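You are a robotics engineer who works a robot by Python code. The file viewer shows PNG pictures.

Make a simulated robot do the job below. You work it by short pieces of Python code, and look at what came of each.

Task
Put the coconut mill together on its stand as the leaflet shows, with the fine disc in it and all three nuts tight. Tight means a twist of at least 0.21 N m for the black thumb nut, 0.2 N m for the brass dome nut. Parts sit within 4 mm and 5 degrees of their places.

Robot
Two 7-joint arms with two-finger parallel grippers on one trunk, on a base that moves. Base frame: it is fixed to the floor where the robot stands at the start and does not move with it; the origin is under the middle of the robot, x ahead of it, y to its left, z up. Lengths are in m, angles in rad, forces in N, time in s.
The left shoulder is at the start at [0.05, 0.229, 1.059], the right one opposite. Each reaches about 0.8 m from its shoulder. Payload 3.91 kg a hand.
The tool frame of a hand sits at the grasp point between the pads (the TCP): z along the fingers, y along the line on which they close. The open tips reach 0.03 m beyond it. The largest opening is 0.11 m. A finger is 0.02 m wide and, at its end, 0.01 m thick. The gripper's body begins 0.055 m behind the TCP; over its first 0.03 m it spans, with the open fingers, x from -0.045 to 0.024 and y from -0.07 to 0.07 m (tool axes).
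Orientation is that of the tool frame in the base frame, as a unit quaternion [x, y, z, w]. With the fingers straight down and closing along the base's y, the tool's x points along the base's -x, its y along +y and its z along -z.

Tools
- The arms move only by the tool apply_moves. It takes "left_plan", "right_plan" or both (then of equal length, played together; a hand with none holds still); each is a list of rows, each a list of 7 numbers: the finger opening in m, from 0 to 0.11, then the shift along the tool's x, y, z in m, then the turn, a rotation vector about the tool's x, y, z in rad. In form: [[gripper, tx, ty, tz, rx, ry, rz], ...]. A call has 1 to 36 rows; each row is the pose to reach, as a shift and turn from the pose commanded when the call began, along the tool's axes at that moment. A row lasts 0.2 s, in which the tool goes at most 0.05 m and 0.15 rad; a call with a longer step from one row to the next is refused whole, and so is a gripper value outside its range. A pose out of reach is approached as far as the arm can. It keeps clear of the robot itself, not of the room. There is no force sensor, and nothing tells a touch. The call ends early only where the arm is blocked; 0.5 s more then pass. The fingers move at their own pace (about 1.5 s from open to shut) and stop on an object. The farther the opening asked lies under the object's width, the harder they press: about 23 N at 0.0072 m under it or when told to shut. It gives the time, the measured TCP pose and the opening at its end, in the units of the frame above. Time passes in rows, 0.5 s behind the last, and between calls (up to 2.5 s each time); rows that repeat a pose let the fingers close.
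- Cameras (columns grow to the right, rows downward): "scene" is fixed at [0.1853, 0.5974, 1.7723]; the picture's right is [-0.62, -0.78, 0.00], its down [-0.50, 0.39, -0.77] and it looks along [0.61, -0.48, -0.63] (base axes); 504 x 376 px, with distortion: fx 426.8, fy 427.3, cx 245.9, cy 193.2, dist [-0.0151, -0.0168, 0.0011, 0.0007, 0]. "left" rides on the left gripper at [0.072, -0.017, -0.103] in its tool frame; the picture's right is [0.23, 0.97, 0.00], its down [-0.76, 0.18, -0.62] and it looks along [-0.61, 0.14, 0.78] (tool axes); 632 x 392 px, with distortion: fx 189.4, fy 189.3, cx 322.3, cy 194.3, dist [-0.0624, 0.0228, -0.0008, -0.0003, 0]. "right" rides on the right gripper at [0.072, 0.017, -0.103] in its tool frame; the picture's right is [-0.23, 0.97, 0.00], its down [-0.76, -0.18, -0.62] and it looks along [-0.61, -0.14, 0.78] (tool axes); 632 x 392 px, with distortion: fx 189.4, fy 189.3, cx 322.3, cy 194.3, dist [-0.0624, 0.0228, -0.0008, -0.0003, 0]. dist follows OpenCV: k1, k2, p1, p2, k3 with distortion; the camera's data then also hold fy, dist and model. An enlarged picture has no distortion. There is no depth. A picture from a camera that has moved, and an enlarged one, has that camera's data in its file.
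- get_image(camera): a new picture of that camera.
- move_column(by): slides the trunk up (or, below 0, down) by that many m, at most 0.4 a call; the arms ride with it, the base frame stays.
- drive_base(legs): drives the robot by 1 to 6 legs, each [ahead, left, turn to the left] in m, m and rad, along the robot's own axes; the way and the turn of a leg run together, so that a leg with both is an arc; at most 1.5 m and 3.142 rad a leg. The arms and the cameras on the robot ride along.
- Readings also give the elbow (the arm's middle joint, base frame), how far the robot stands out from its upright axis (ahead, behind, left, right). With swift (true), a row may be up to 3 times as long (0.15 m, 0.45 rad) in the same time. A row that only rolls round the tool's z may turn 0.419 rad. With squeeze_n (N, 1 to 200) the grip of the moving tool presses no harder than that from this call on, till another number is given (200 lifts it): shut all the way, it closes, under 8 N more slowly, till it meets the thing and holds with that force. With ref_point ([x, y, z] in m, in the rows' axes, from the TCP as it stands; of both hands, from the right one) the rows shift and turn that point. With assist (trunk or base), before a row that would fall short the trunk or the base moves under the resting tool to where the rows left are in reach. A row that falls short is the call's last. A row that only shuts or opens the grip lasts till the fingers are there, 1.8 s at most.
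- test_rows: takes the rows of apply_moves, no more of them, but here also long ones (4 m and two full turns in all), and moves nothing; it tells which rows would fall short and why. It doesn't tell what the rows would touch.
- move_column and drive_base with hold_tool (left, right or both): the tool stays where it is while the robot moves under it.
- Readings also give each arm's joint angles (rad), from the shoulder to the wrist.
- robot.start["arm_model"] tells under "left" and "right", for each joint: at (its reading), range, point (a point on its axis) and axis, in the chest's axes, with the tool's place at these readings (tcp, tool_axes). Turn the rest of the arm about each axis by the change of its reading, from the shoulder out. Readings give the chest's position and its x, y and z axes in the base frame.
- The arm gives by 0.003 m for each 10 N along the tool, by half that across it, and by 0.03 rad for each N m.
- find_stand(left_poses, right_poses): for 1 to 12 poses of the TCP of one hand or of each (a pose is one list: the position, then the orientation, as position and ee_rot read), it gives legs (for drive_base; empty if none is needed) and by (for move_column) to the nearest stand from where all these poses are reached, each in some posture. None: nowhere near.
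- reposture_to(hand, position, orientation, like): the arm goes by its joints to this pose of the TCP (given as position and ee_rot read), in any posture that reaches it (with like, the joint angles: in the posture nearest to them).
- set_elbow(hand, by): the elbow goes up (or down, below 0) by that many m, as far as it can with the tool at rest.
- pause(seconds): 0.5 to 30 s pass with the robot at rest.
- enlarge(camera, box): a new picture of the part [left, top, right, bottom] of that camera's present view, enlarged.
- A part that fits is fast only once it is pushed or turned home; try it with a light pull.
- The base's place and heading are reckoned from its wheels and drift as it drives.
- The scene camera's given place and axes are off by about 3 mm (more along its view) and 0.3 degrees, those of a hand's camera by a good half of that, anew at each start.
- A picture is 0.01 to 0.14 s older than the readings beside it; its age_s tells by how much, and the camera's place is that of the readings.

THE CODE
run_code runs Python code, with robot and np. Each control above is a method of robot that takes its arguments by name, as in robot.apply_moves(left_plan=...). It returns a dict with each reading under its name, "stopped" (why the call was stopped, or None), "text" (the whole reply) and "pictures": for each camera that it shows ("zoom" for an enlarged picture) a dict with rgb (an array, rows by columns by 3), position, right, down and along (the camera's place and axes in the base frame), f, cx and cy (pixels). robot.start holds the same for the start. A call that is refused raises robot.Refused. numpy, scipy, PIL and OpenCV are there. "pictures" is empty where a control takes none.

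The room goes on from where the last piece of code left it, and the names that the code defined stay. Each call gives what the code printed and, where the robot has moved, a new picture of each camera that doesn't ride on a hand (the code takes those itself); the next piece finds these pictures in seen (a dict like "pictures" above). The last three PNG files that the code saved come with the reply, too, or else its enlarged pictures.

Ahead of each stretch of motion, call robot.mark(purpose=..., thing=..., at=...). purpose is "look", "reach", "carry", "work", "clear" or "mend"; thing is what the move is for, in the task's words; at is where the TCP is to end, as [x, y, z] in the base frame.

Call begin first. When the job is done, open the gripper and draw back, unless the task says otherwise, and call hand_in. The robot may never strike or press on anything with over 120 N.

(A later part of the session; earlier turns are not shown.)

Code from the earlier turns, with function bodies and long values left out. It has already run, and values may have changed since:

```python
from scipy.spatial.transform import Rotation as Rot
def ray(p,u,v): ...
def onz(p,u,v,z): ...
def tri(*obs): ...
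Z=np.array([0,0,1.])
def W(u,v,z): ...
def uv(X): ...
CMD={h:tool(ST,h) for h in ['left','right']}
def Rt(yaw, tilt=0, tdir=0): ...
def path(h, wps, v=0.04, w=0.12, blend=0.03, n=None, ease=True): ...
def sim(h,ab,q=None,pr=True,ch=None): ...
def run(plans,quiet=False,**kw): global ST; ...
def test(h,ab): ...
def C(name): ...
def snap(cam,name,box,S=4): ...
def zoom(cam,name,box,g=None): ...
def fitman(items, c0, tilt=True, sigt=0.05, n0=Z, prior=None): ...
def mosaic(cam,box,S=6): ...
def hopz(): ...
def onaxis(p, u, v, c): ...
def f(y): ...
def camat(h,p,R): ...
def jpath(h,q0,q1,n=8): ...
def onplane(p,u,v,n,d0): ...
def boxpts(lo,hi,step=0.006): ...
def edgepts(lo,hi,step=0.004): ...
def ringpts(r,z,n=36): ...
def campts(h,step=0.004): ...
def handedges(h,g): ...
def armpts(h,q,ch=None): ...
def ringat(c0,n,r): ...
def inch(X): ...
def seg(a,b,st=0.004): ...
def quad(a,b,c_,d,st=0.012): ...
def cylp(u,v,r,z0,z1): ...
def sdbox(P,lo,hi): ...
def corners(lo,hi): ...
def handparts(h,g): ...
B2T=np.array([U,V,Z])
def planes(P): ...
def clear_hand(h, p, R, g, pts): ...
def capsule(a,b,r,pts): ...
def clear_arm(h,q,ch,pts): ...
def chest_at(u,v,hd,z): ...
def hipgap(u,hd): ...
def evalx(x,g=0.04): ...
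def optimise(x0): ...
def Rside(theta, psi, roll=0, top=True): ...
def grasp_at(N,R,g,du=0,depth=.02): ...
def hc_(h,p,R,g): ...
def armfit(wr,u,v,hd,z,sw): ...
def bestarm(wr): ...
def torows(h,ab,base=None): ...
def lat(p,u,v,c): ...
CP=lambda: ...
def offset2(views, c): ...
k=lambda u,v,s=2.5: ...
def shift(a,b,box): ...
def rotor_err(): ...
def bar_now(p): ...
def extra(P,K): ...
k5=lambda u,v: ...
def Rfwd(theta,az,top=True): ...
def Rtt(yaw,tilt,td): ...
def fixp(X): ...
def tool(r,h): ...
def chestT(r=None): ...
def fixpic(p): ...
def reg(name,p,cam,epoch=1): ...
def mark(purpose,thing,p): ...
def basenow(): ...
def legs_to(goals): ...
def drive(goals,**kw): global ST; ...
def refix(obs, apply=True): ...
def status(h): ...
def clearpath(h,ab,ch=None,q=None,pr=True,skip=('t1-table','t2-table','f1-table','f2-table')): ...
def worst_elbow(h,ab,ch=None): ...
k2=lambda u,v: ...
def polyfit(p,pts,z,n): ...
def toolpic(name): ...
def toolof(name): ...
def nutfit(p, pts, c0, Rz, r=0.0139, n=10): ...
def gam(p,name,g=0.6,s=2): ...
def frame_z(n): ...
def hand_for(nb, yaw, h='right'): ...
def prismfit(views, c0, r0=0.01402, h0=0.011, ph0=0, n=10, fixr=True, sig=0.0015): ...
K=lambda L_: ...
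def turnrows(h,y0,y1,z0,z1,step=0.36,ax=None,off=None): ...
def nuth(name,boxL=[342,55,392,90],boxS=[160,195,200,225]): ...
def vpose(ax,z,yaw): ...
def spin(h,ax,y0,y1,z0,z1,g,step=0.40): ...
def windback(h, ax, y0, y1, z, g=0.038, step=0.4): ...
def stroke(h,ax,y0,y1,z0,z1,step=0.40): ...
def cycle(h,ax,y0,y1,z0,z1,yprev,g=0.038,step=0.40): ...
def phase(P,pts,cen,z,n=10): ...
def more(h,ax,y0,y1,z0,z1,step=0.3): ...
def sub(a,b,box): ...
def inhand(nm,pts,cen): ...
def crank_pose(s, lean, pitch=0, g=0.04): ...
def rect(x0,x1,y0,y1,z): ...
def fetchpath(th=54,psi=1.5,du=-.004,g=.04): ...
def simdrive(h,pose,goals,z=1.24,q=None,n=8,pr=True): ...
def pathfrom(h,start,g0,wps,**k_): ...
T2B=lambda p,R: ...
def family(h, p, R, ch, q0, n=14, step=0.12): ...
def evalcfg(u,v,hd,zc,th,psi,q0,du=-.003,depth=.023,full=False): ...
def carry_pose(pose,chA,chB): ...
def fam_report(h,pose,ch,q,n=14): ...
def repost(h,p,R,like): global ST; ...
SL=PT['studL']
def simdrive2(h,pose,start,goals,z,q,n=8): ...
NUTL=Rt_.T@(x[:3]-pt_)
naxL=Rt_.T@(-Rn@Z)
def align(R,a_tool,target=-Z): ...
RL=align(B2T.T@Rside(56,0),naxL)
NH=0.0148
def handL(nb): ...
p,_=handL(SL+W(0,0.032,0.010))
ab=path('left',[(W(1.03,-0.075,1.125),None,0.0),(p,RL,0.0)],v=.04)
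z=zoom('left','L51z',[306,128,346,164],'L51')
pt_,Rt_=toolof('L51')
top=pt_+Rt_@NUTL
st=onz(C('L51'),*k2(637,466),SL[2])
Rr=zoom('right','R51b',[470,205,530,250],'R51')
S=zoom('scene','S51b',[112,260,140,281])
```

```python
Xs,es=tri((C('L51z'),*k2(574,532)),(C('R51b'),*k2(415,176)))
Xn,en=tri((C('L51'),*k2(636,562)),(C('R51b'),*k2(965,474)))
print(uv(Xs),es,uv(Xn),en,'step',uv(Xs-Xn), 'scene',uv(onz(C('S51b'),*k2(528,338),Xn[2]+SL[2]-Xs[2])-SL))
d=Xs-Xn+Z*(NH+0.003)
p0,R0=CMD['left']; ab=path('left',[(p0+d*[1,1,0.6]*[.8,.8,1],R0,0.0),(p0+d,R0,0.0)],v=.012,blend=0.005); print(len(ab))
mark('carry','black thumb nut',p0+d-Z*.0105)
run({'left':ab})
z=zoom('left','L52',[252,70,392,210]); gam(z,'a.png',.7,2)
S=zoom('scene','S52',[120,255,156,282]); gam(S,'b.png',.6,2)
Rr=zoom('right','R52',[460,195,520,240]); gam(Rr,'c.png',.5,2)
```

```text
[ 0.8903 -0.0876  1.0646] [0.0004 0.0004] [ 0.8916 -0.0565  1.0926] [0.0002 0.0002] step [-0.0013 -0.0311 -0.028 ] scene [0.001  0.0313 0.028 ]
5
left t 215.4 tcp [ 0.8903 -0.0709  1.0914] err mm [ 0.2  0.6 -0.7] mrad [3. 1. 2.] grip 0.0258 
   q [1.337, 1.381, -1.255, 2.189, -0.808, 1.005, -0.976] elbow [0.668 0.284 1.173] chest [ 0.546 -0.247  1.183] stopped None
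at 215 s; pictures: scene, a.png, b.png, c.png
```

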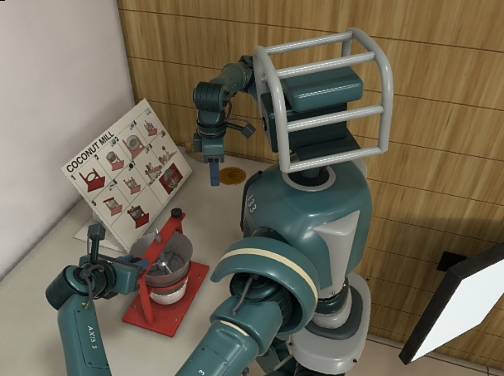

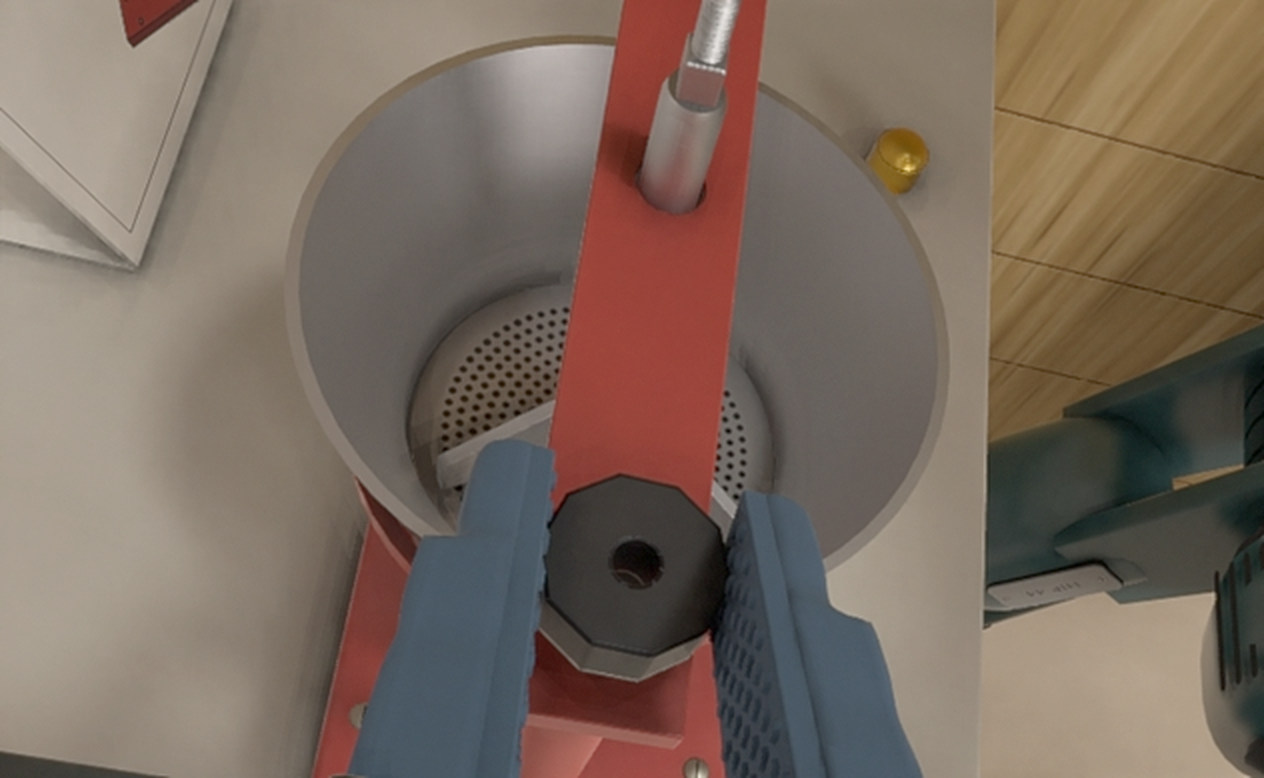

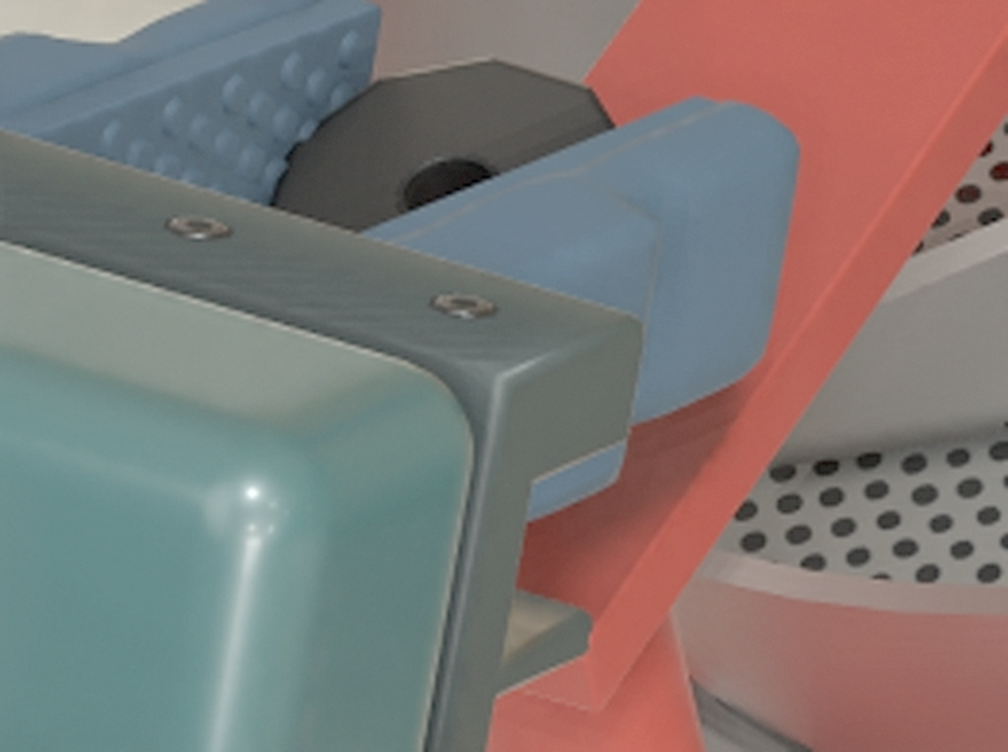

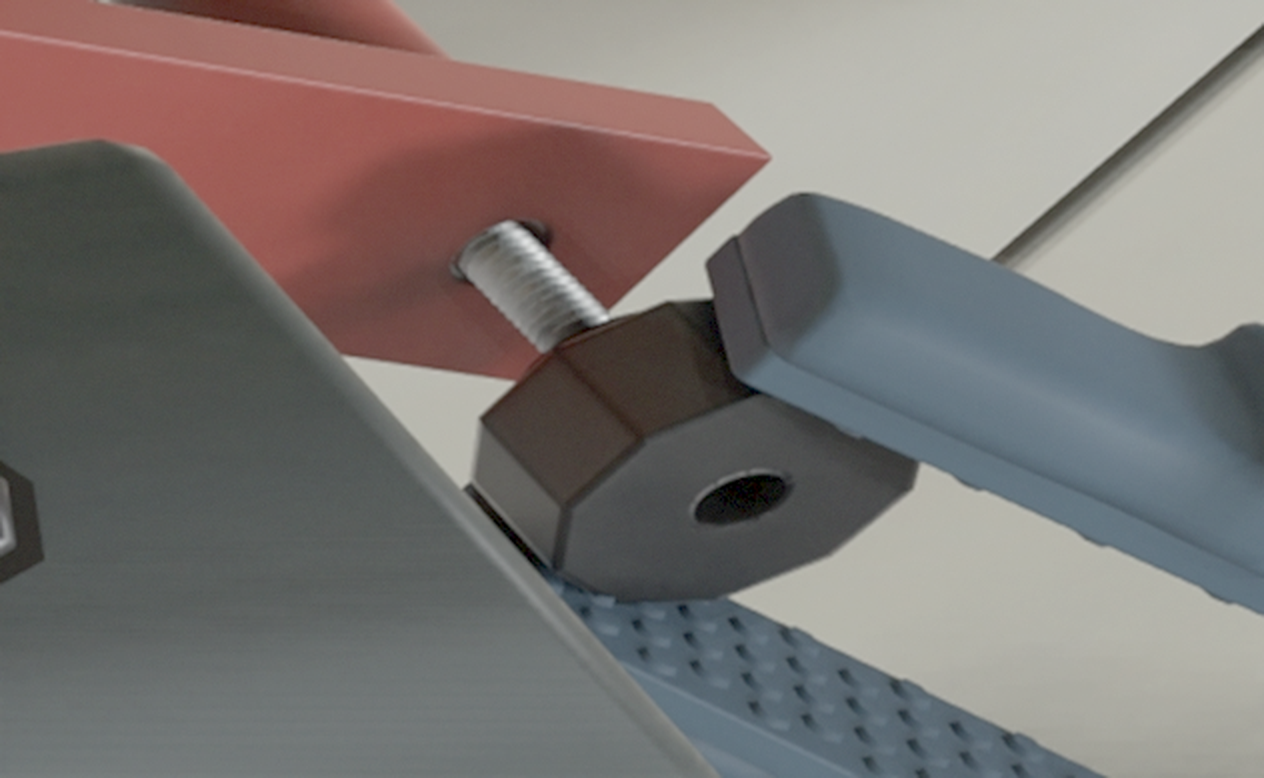

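```python
cL=uv(SL)
R_=C('R52'); S_=C('S52')
print('R',onaxis(R_,*k2(492,247),cL),onaxis(R_,*k2(572,332),cL),onaxis(R_,*k2(743,497),cL),uv(ray(R_,*k2(743,497))[1]))
print('S',onaxis(S_,*k2(451,193),cL),uv(ray(S_,*k2(451,193))[1]))
print('S stud earlier',onaxis(C('S47'),*k2(719,693),cL),onaxis(C('S47'),*k2(725,711),cL))
# solve nut top from scene and right camera, each tied to the stud's tip
def rel_tri(views):
    A=np.zeros((3,3));b=np.zeros(3)
    for P,ref_uv,Pn,uvn,X in views:
        o,d=ray(P,*ref_uv); miss=(X-o)-d*((X-o)@d); o2,d2=ray(Pn,*uvn); o2=o2+miss; M=np.eye(3)-np.outer(d2,d2); A+=M; b+=M@o2
    return np.linalg.solve(A,b)
Xn=rel_tri([(C('S47'),k2(719,693),S_,k2(451,193),SL),(C('R51b'),k2(415,176),R_,k2(743,497),SL)]); print(uv(Xn-SL))
```

```text
R (np.float64(1.052187928056295), array(0.0016)) (np.float64(1.0629783937804917), array(0.0013)) (np.float64(1.082827651071348), array(0.0017)) [ 0.3935  0.7821 -0.4832]
S (np.float64(1.082229675931128), array(-0.0001)) [ 0.4477 -0.5248 -0.724 ]
S stud earlier (np.float64(1.064226687714986), array(-0.)) (np.float64(1.0513924917665607), array(-0.0007))
[-0.0002 -0.0001  0.0178]
at 215 s; pictures: none, as the robot has not moved
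```

```python
p0,R0=CMD['left']
ab=[(p0-Z*dz,R0,0.0) for dz in (0.002,0.005,0.008,0.0105,0.0115)]
mark('carry','black thumb nut',ab[-1][0])
run({'left':ab})
z=zoom('left','L53',[252,70,392,210]); gam(z,'a.png',.7,2)
S=zoom('scene','S53',[120,255,156,282]); gam(S,'b.png',.6,2)
Rr=zoom('right','R53',[460,195,520,240]); gam(Rr,'c.png',.5,2)
```

```text
left t 216.5 tcp [ 0.8894 -0.0718  1.0836] err mm [-0.7 -0.2  3. ] mrad [0. 1. 5.] grip 0.0258 
   q [1.311, 1.386, -1.267, 2.194, -0.817, 0.983, -0.998] elbow [0.665 0.285 1.169] chest [ 0.546 -0.247  1.183] stopped None
at 217 s; pictures: scene, a.png, b.png, c.png
```

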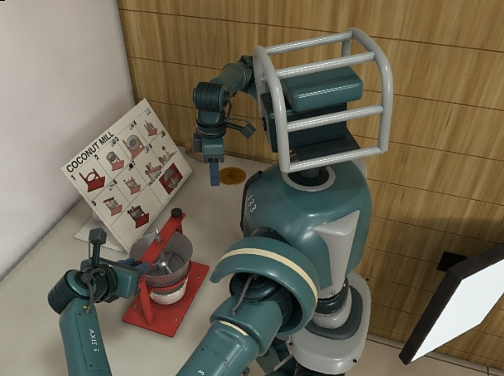

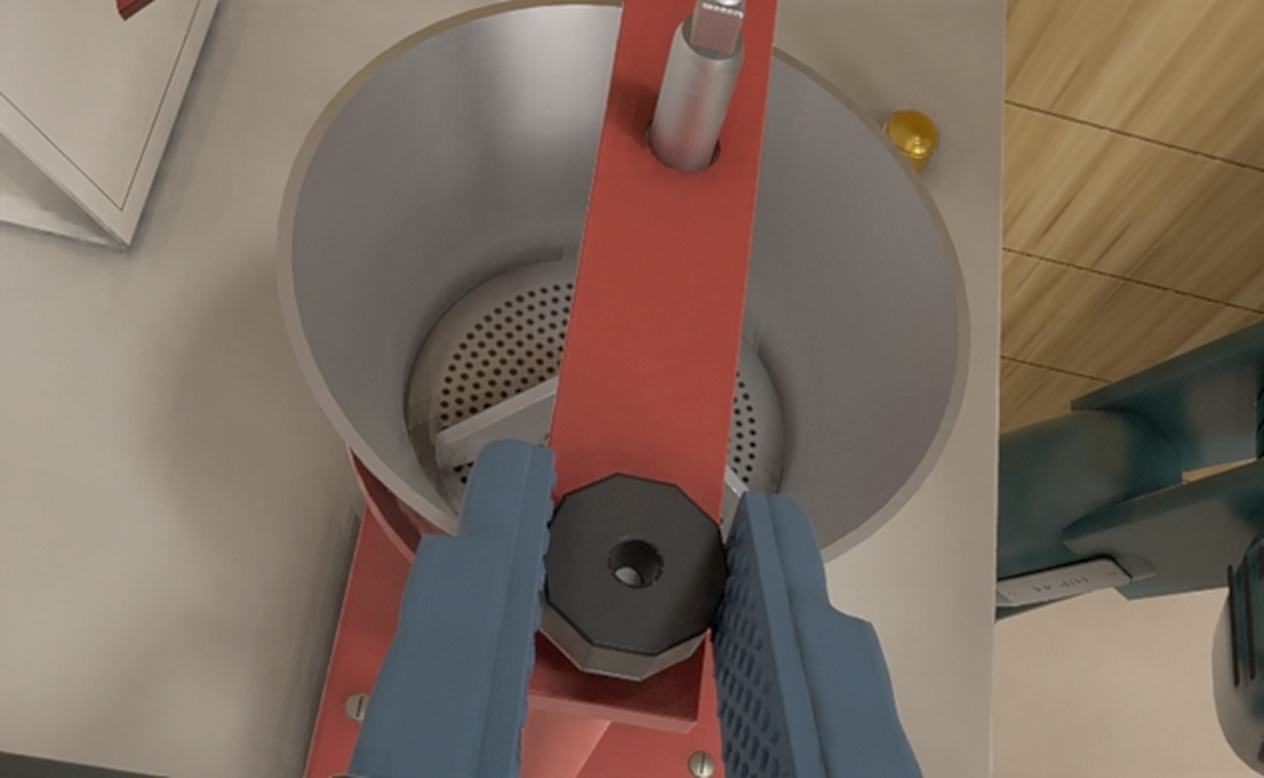

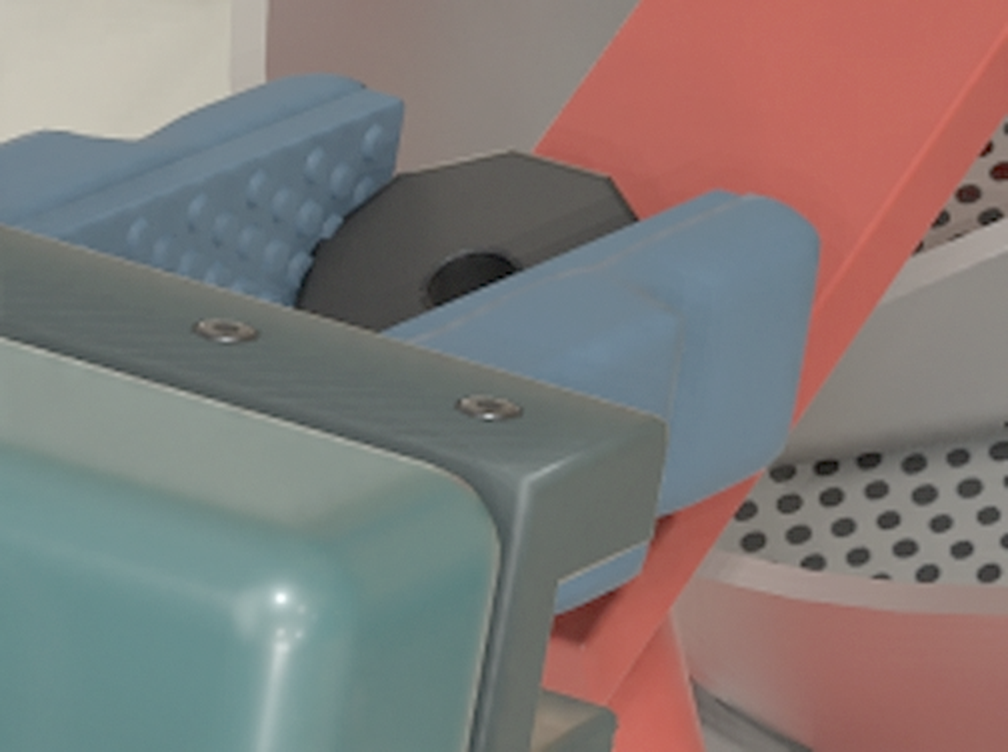

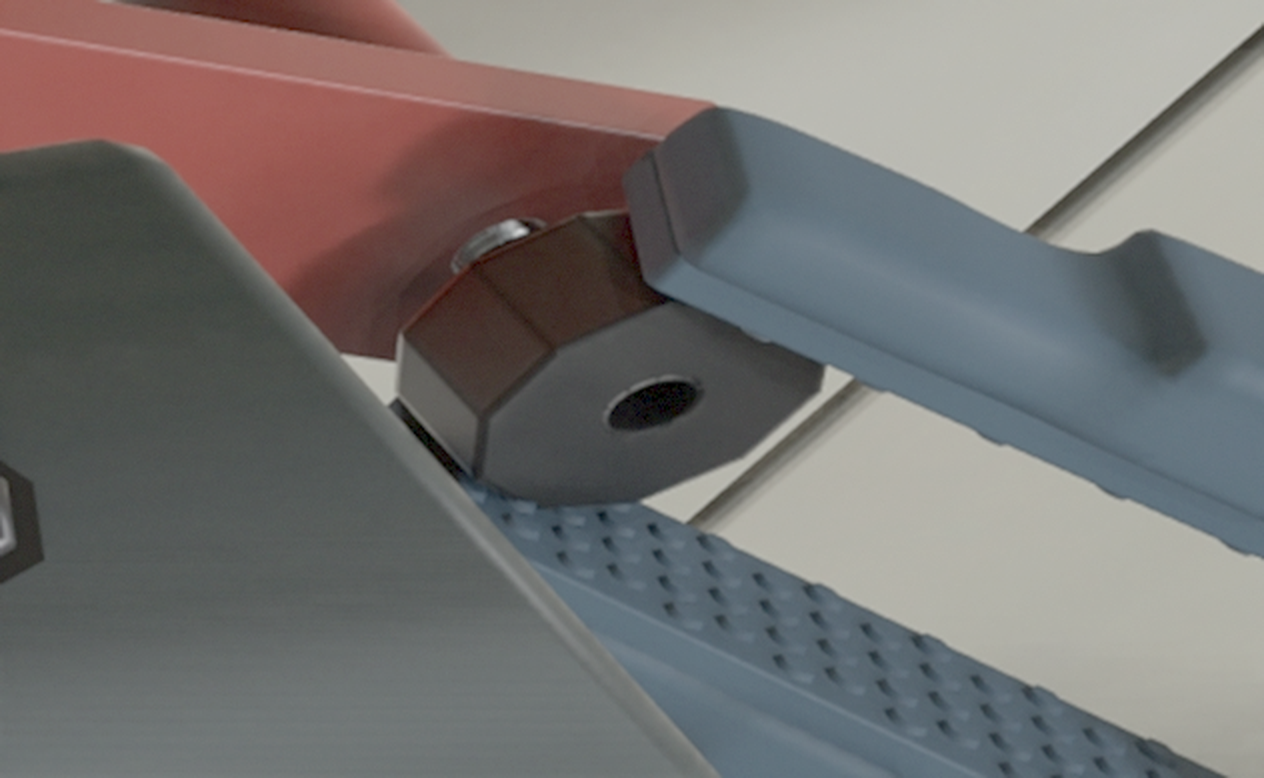

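```python
print(onaxis(C('R53'),*k2(653,404),cL),onaxis(C('S53'),*k2(473,285),cL))
AXL=W(0.8903,-0.0879,0); p0,R0=CMD['left']; piv=np.array([AXL[0],AXL[1],1.072])
t0_=R0.T@(piv-p0); t1_=np.array([0,0,0.0172]); E=Rot.from_matrix(R0@Rt(90).T).as_rotvec()
N=11; ab=[(p0,R0,0.04)]
sm=lambda x:np.clip(x,0,1)**2*(3-2*np.clip(x,0,1))
for i in range(1,N+1):
    a=sm(i/6.5); y=90+162*(0.6*sm((i-1)/(N-1))+0.4*np.clip((i-1)/(N-1),0,1))
    R=Rot.from_rotvec(Z*np.radians(y-90)).as_matrix()@Rot.from_rotvec((1-a)*E).as_matrix()@Rt(90)
    ab.append((piv-R@(t0_*(1-a)+t1_*a)+Z*0.002*np.sin(np.pi*a),R,0.04))
print(np.round([Rot.from_matrix(ab[i][1].T@ab[i+1][1]).magnitude() for i in range(N)],2))
print(test('left',ab)); o=sim('left',ab); print(test('left',ab+spin('left',AXL,252,-72,1.089,1.088,0.0)))
o=sim('left',spin('left',AXL,252,-72,1.089,1.088,0.0),q=o[-1][0])
```

```text
(np.float64(1.0723569118829732), array(0.0017)) (np.float64(1.071750124086748), array(-0.0001))
[0.06 0.23 0.32 0.38 0.39 0.38 0.36 0.34 0.3  0.24 0.16]
every row is in reach
0 [ 1.31  1.39 -1.27  2.2  -0.82  0.98 -1.01] el [0.664 0.284 1.169] wr [0.889 0.086 1.187] err 0.0000
2 [ 1.44  1.35 -1.27  2.3  -1.12  1.05 -0.55] el [0.675 0.282 1.178] wr [0.866 0.054 1.224] err 0.0000
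4 [ 1.68  1.05 -1.33  2.36 -1.43  1.48  0.46] el [0.76  0.243 1.207] wr [ 0.847 -0.038  1.27 ] err 0.0000
6 [ 1.77  0.83 -1.44  2.18 -1.31  1.71  1.22] el [0.81  0.199 1.23 ] wr [ 0.887 -0.087  1.279] err 0.0000
8 [ 1.82  0.82 -1.5   2.17 -1.29  1.68  1.91] el [0.809 0.199 1.239] wr [ 0.89  -0.088  1.279] err 0.0000
10 [ 1.86  0.83 -1.54  2.17 -1.27  1.66  2.45] el [0.806 0.199 1.247] wr [ 0.89  -0.088  1.279] err 0.0000
11 [ 1.87  0.83 -1.55  2.17 -1.27  1.65  2.6 ] el [0.806 0.199 1.249] wr [ 0.89  -0.088  1.279] err 0.0000
every row is in reach
0 [ 1.85  0.83 -1.54  2.17 -1.28  1.66  2.42] el [0.807 0.199 1.246] wr [ 0.89  -0.088  1.279] err 0.0000
3 [ 1.77  0.82 -1.45  2.17 -1.3   1.71  1.3 ] el [0.811 0.198 1.231] wr [ 0.89  -0.088  1.279] err 0.0000
6 [ 1.7   0.81 -1.37  2.17 -1.33  1.76  0.19] el [0.816 0.197 1.216] wr [ 0.89  -0.088  1.279] err 0.0000
9 [ 1.63  0.8  -1.29  2.17 -1.35  1.81 -0.93] el [0.819 0.194 1.203] wr [ 0.89  -0.088  1.278] err 0.0000
12 [ 1.57  0.79 -1.22  2.17 -1.37  1.86 -2.05] el [0.823 0.191 1.19 ] wr [ 0.89  -0.088  1.278] err 0.0000
15 [ 1.52  0.77 -1.17  2.17 -1.39  1.89 -2.99] el [0.825 0.189 1.179] wr [ 0.89  -0.088  1.278] err 0.0000
at 217 s; pictures: scene
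```

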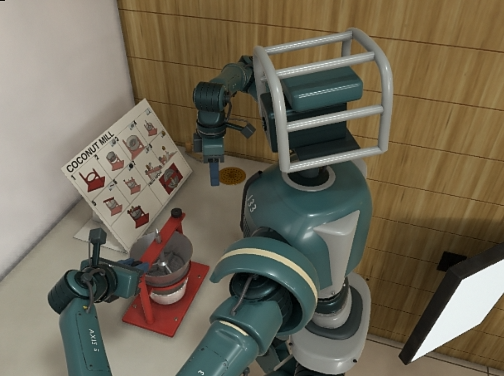

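```python
mark('work','black thumb nut',ab[-1][0])
run({'left':ab},swift=True)
z=zoom('left','L54',[252,90,372,210]); gam(z,'a.png',.7,2)
S=zoom('scene','S54',[120,255,156,282]); gam(S,'b.png',.6,2)
Rr=zoom('right','R54',[460,195,520,240]); gam(Rr,'c.png',.5,2)
```

```text
left t 219.6 tcp [ 0.8907 -0.0872  1.0894] err mm [0.4 0.7 0.2] mrad [ 4. -1.  0.] grip 0.0408 
   q [1.923, 0.824, -1.607, 2.162, -1.248, 1.625, 2.59] elbow [0.8   0.201 1.258] chest [ 0.545 -0.247  1.18 ] stopped None
at 220 s; pictures: scene, a.png, b.png, c.png
```

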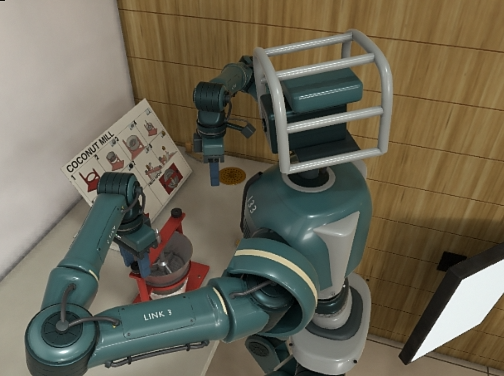

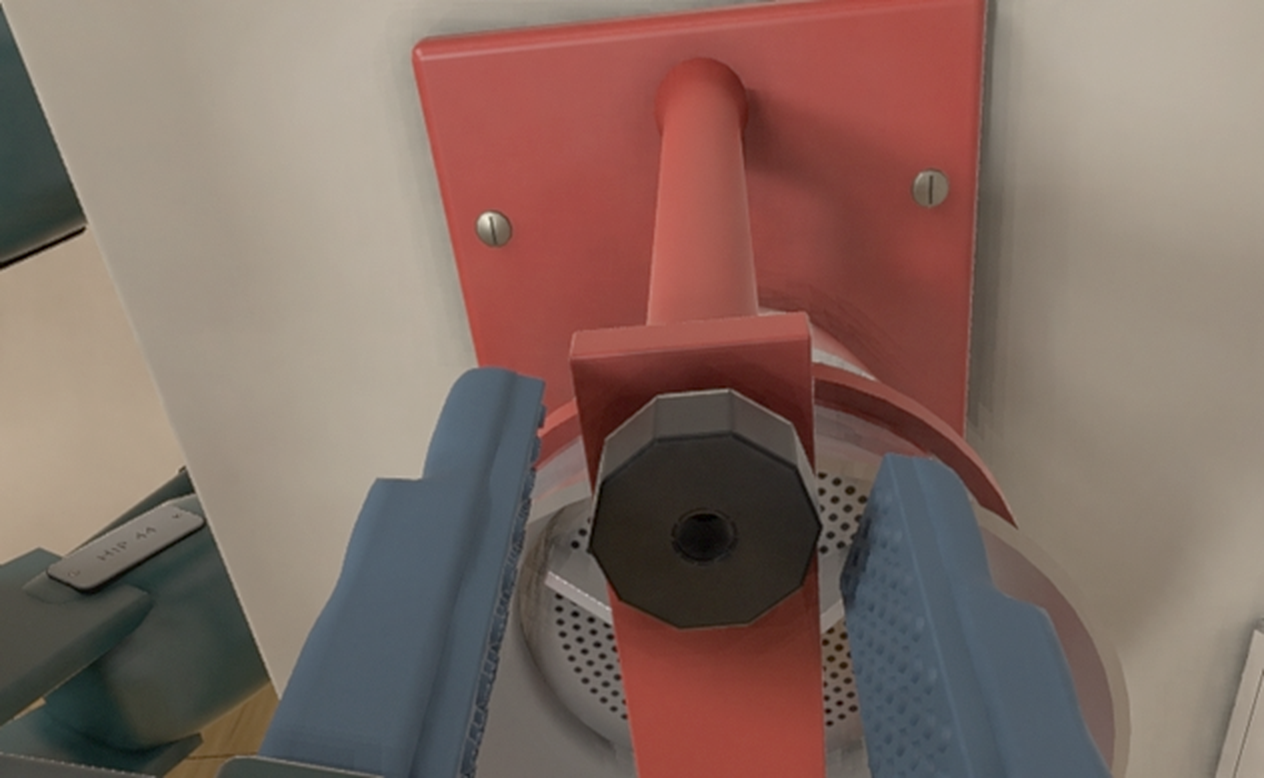

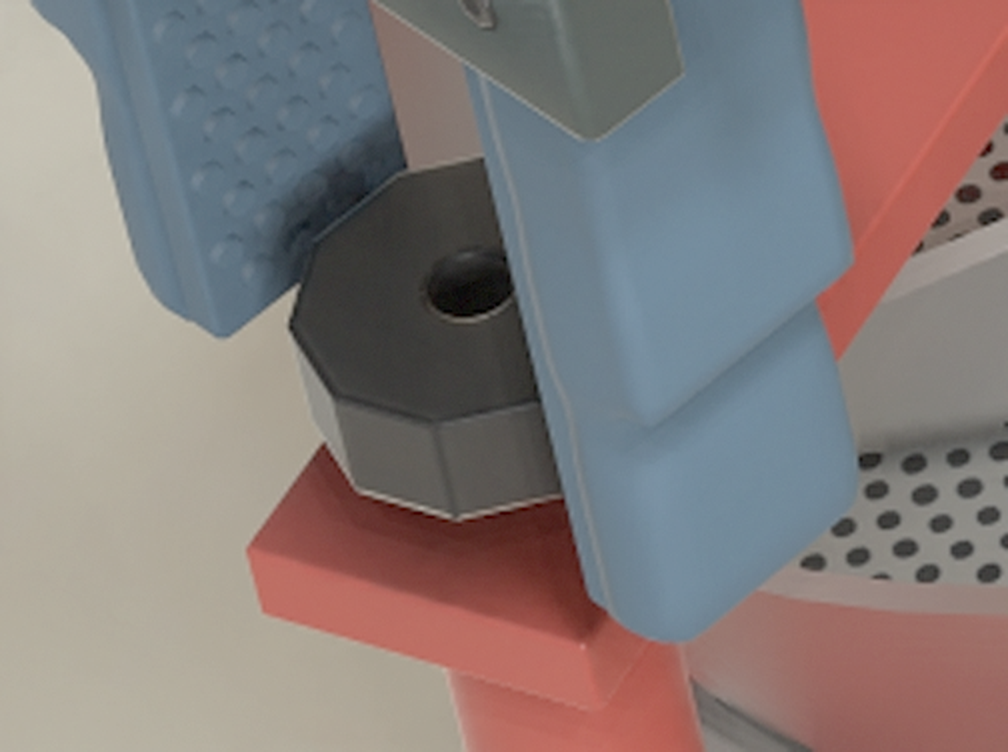

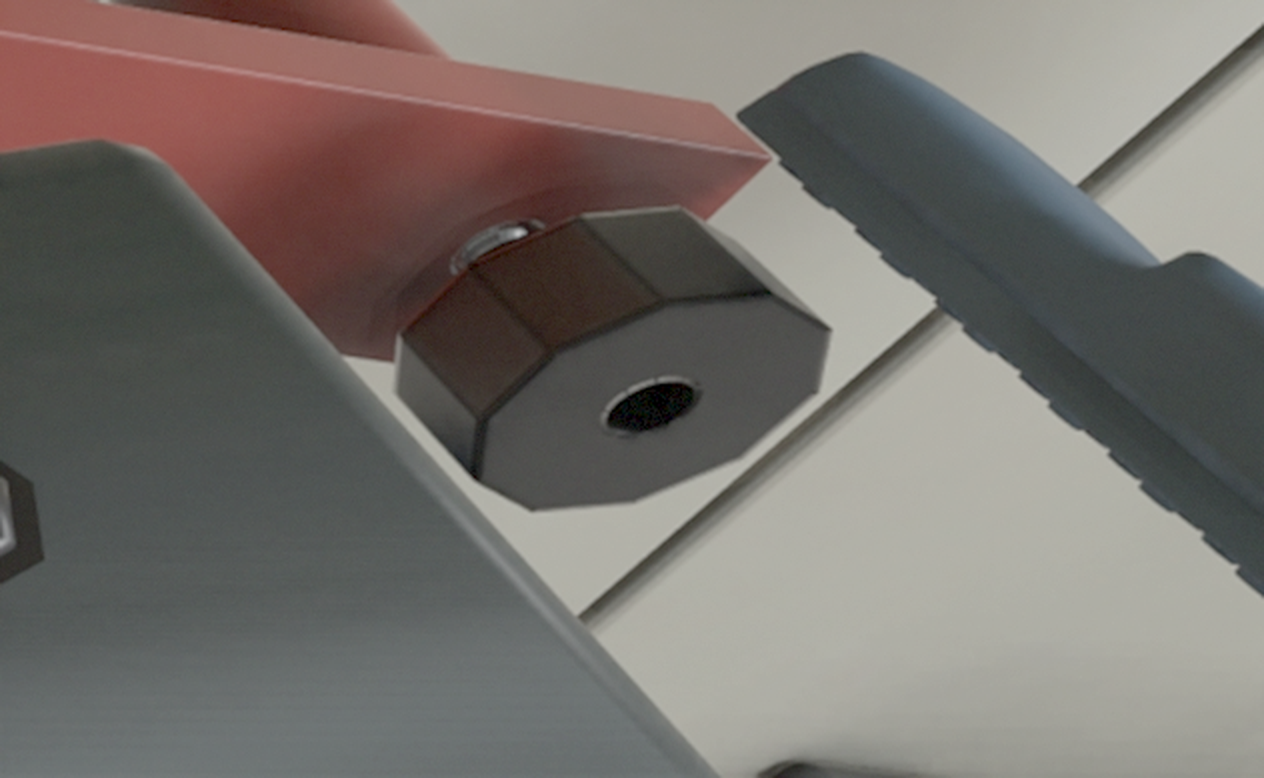

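```python
pts=K([(729,431),(793,467),(823,527),(805,590),(753,626),(680,629),(617,595),(587,548),(600,480),(653,437)])
xt,ph_=nutfit(toolpic('L54'),pts,np.array([0,0,.018]),np.eye(3),r=.0138); print(xt,ph_)
dd=CMD['left'][1]@xt; dd[2]=0; print(uv(dd))
AXL=AXL+dd*0.8
p,R=vpose(AXL,1.089,252)
mark('work','black thumb nut',p)
run({'left':[(p,R,0.034),(p,R,0.0)]},quiet=True)
ab=spin('left',AXL,252,-54,1.0878,1.0866,0.0); 
run({'left':[(ab[0][0],R,0.0)]+ab})
z=zoom('left','L55',[252,90,372,210]); gam(z,'a.png',.7,2)
S=zoom('scene','S55',[120,255,156,282]); gam(S,'b.png',.6,2)
Rr=zoom('right','R55',[460,195,520,240]); gam(Rr,'c.png',.5,2)
```

```text
[-0.0001  0.      0.017 ] -0.6761984981580217
[ 0.     -0.0001  0.    ]
left t 224.2 tcp [ 0.8915 -0.0883  1.0884] err mm [ 1.2 -0.3  1.8] mrad [ 0. -3.  3.] grip 0.0265 
   q [1.637, 0.798, -1.281, 2.161, -1.342, 1.82, -2.695] elbow [0.821 0.191 1.2  ] chest [ 0.545 -0.247  1.176] stopped None
at 224 s; pictures: scene, a.png, b.png, c.png
```

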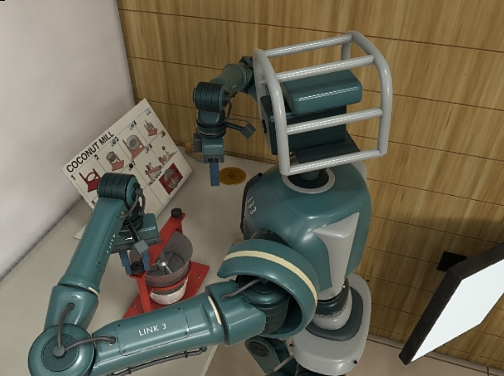

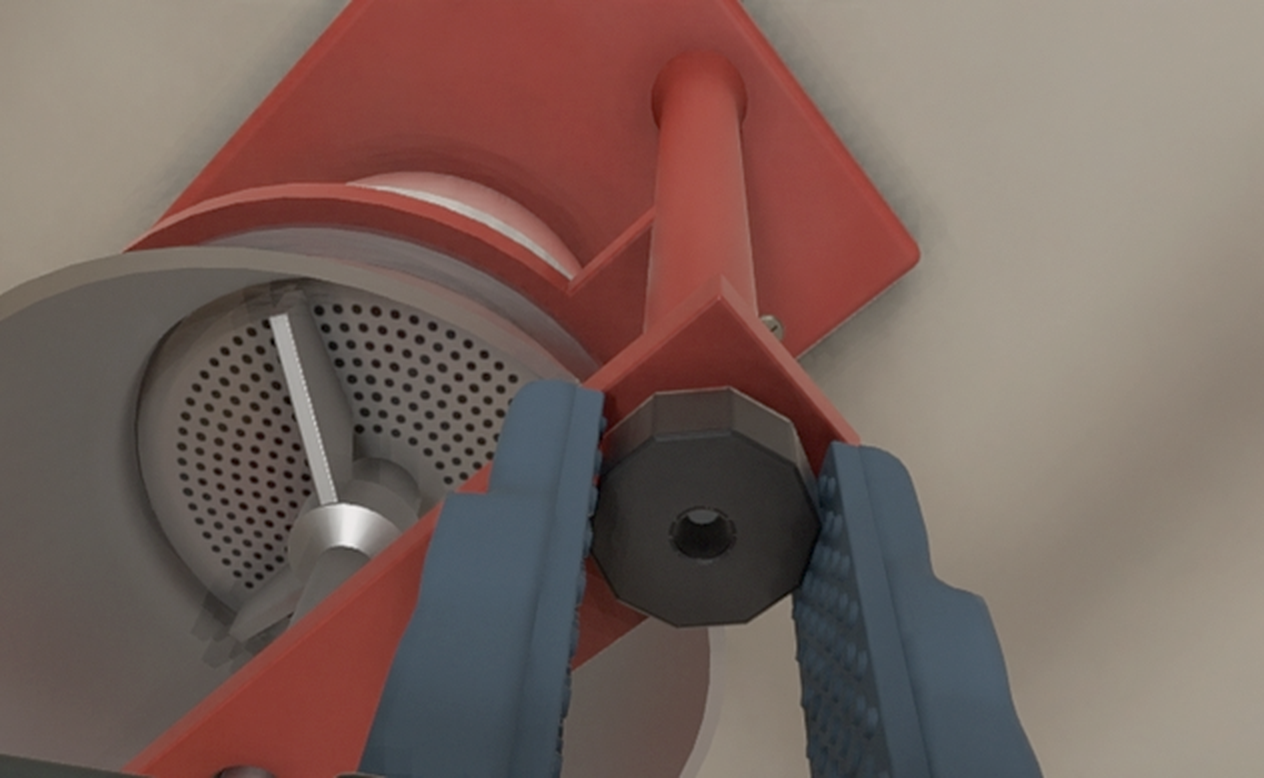

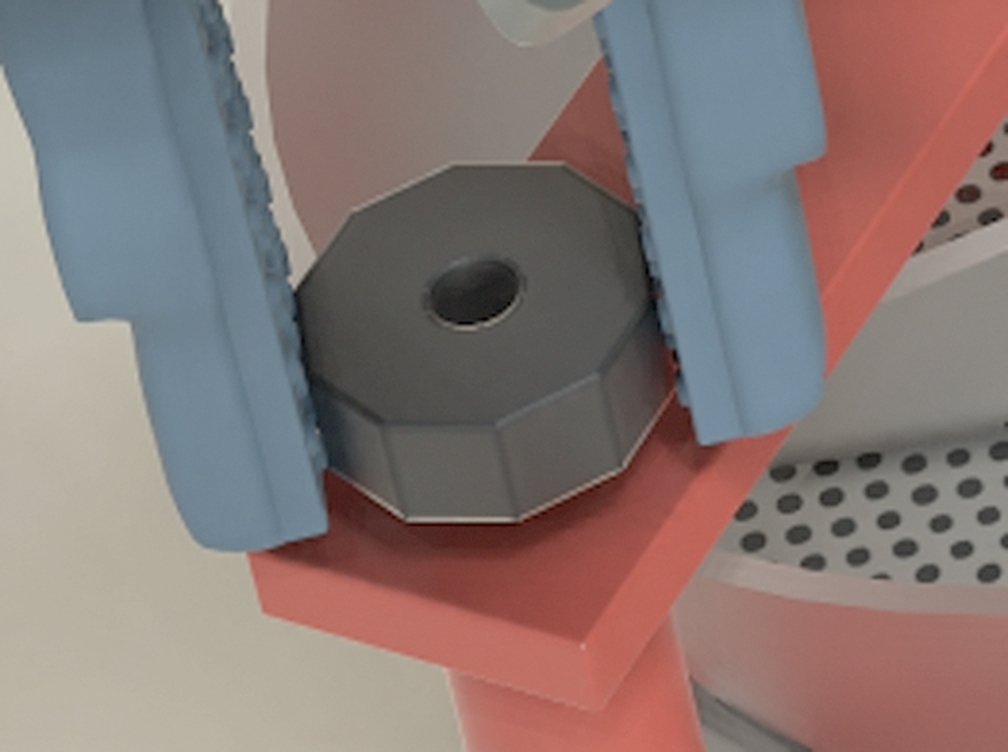

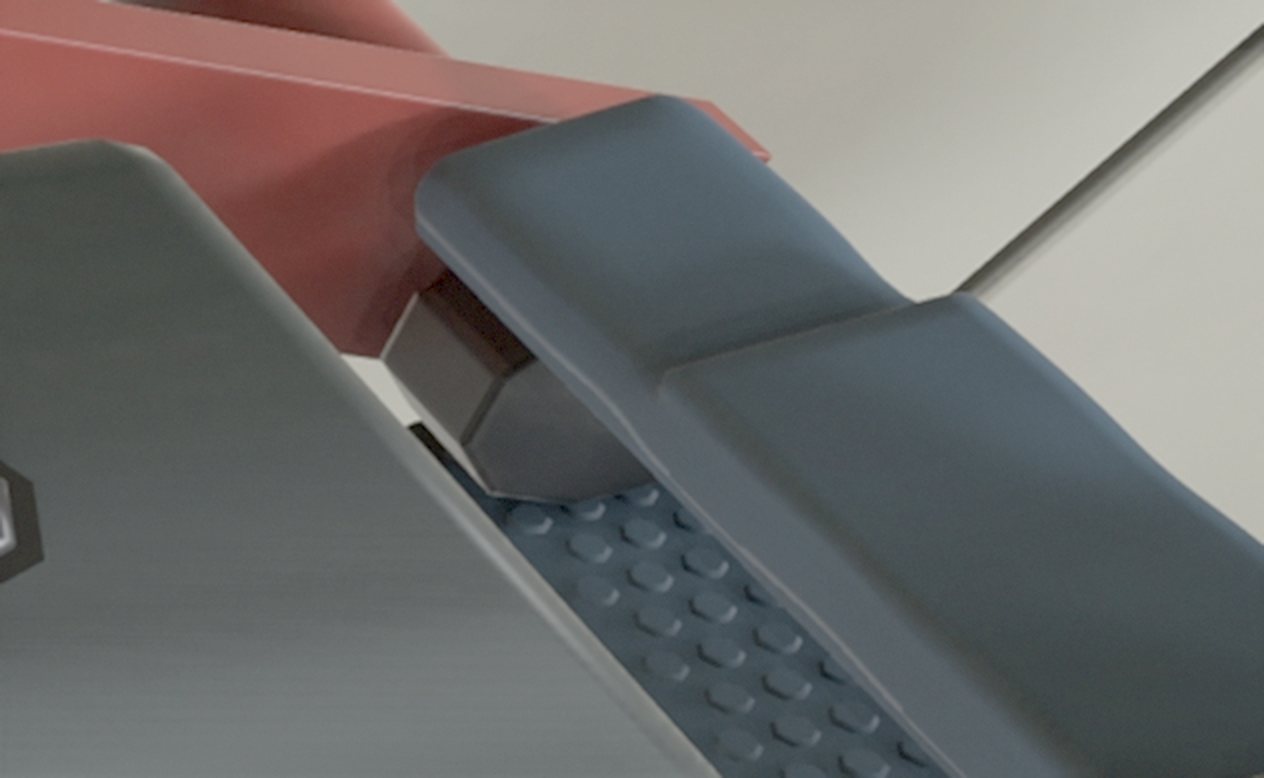

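```python
print(onaxis(C('S55'),*k2(475,292),cL))
z0=1.0880
for i in range(3):
    r=cycle('left',AXL,270,-54,z0,z0-0.0011,-54); z0-=0.0009
    S=zoom('scene','S56_%d'%i,[120,255,156,282]); print(sub('S55','S56_%d'%i,[420,250,530,335]))
    if r['stopped']: break
gam(S,'b.png',.6,2)
z=zoom('left','L56',[252,90,372,210]); gam(z,'a.png',.7,2)
```

```text
(np.float64(1.0709368950340576), array(-0.0001))
left t 232.4 tcp [ 0.892  -0.0884  1.0875] err mm [ 1.7 -0.4  0.6] mrad [-3.  3. -5.] grip 0.0251 
   q [1.611, 0.799, -1.276, 2.164, -1.36, 1.82, -2.702] elbow [0.817 0.196 1.199] chest [ 0.544 -0.248  1.184] stopped None
(array([1.75, 7.5 ]), 0.97)
left t 240.5 tcp [ 0.8921 -0.0871  1.0855] err mm [ 1.8  0.9 -0.5] mrad [ 0. -3.  1.] grip 0.0248 
   q [1.583, 0.801, -1.267, 2.176, -1.382, 1.82, -2.693] elbow [0.819 0.195 1.198] chest [ 0.545 -0.247  1.19 ] stopped None
(array([ 3.5, 14.5]), 0.89)
left t 248.9 tcp [ 0.8923 -0.0876  1.0851] err mm [ 2.   0.3 -0. ] mrad [-1. -4.  1.] grip 0.0267 
   q [1.618, 0.81, -1.309, 2.18, -1.375, 1.791, -2.697] elbow [0.817 0.196 1.207] chest [ 0.545 -0.247  1.191] stopped None
(array([ 5.25, 21.5 ]), 0.72)
at 249 s; pictures: scene, b.png, a.png
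```

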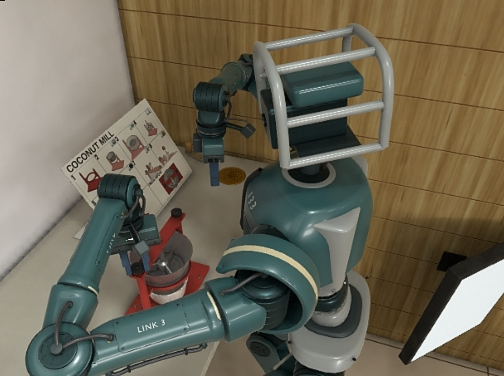

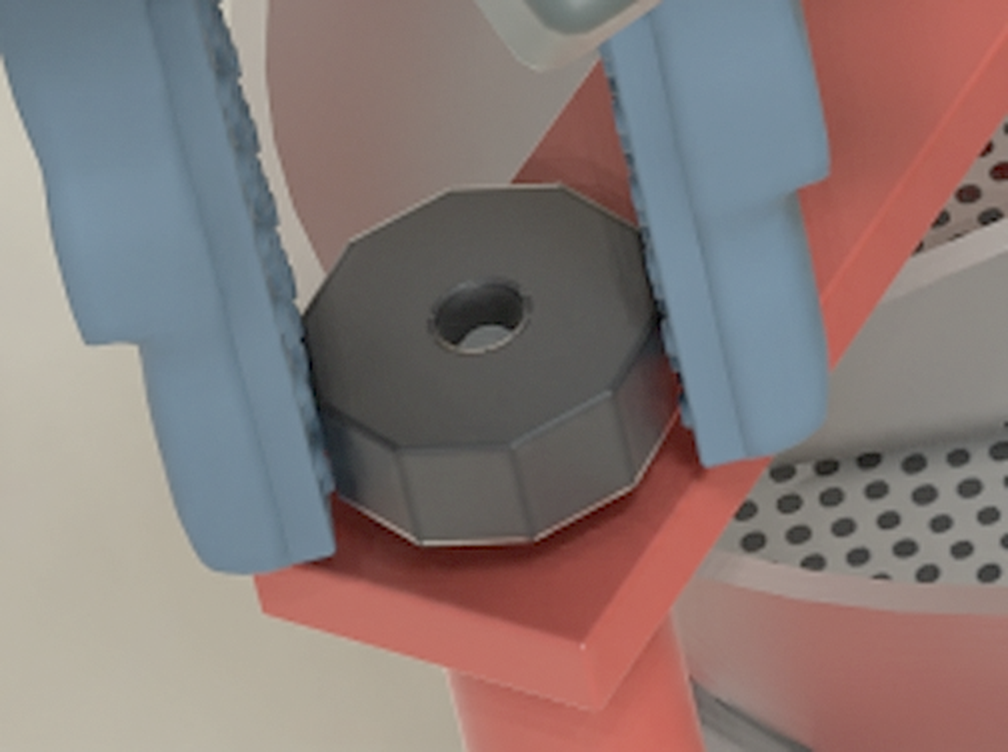

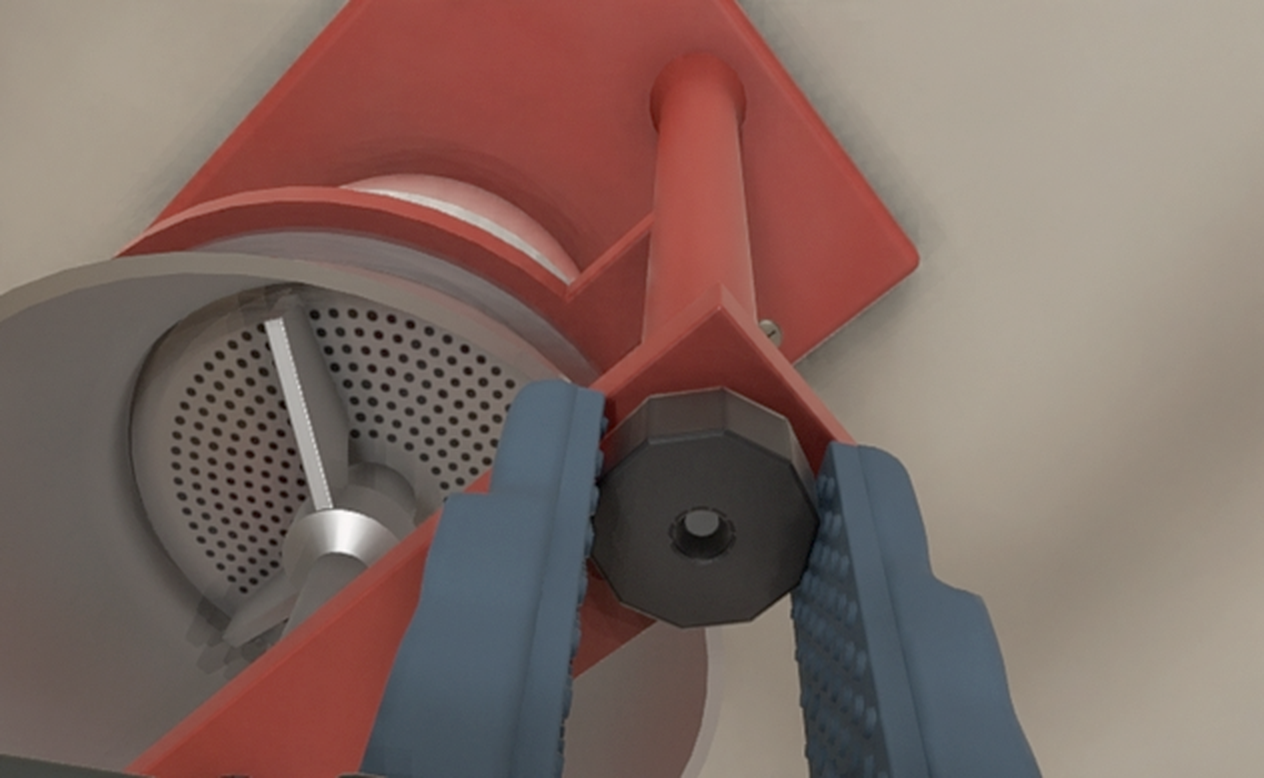

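```python
print(onaxis(C('S56_2'),*k2(481,315),cL),phase(C('S56_2'),K([(449,186),(560,184),(349,241),(399,448),(512,445),(610,392)]),k2(481,315),1.068))
cycle('left',AXL,164,14,1.0852,1.0847,-54,step=0.35)
S=zoom('scene','S57',[120,255,156,282]); gam(S,'b.png',.6,2); print(sub('S56_2','S57',[425,275,535,355]))
z=zoom('left','L57',[252,90,372,210]); gam(z,'a.png',.7,2)
Rr=zoom('right','R57',[460,195,520,240]); gam(Rr,'c.png',.5,2)
```

```text
(np.float64(1.0682751953652243), array(-0.0001)) 22.346611044885442
left t 255.0 tcp [ 0.8909 -0.0873  1.0863] err mm [0.6 0.7 1.6] mrad [ 6. -3.  1.] grip 0.0253 
   q [1.691, 0.817, -1.396, 2.178, -1.354, 1.742, -1.522] elbow [0.815 0.198 1.223] chest [ 0.545 -0.247  1.189] stopped None
(array([27.25, 22.  ]), 0.06)
at 255 s; pictures: scene, b.png, a.png, c.png
```

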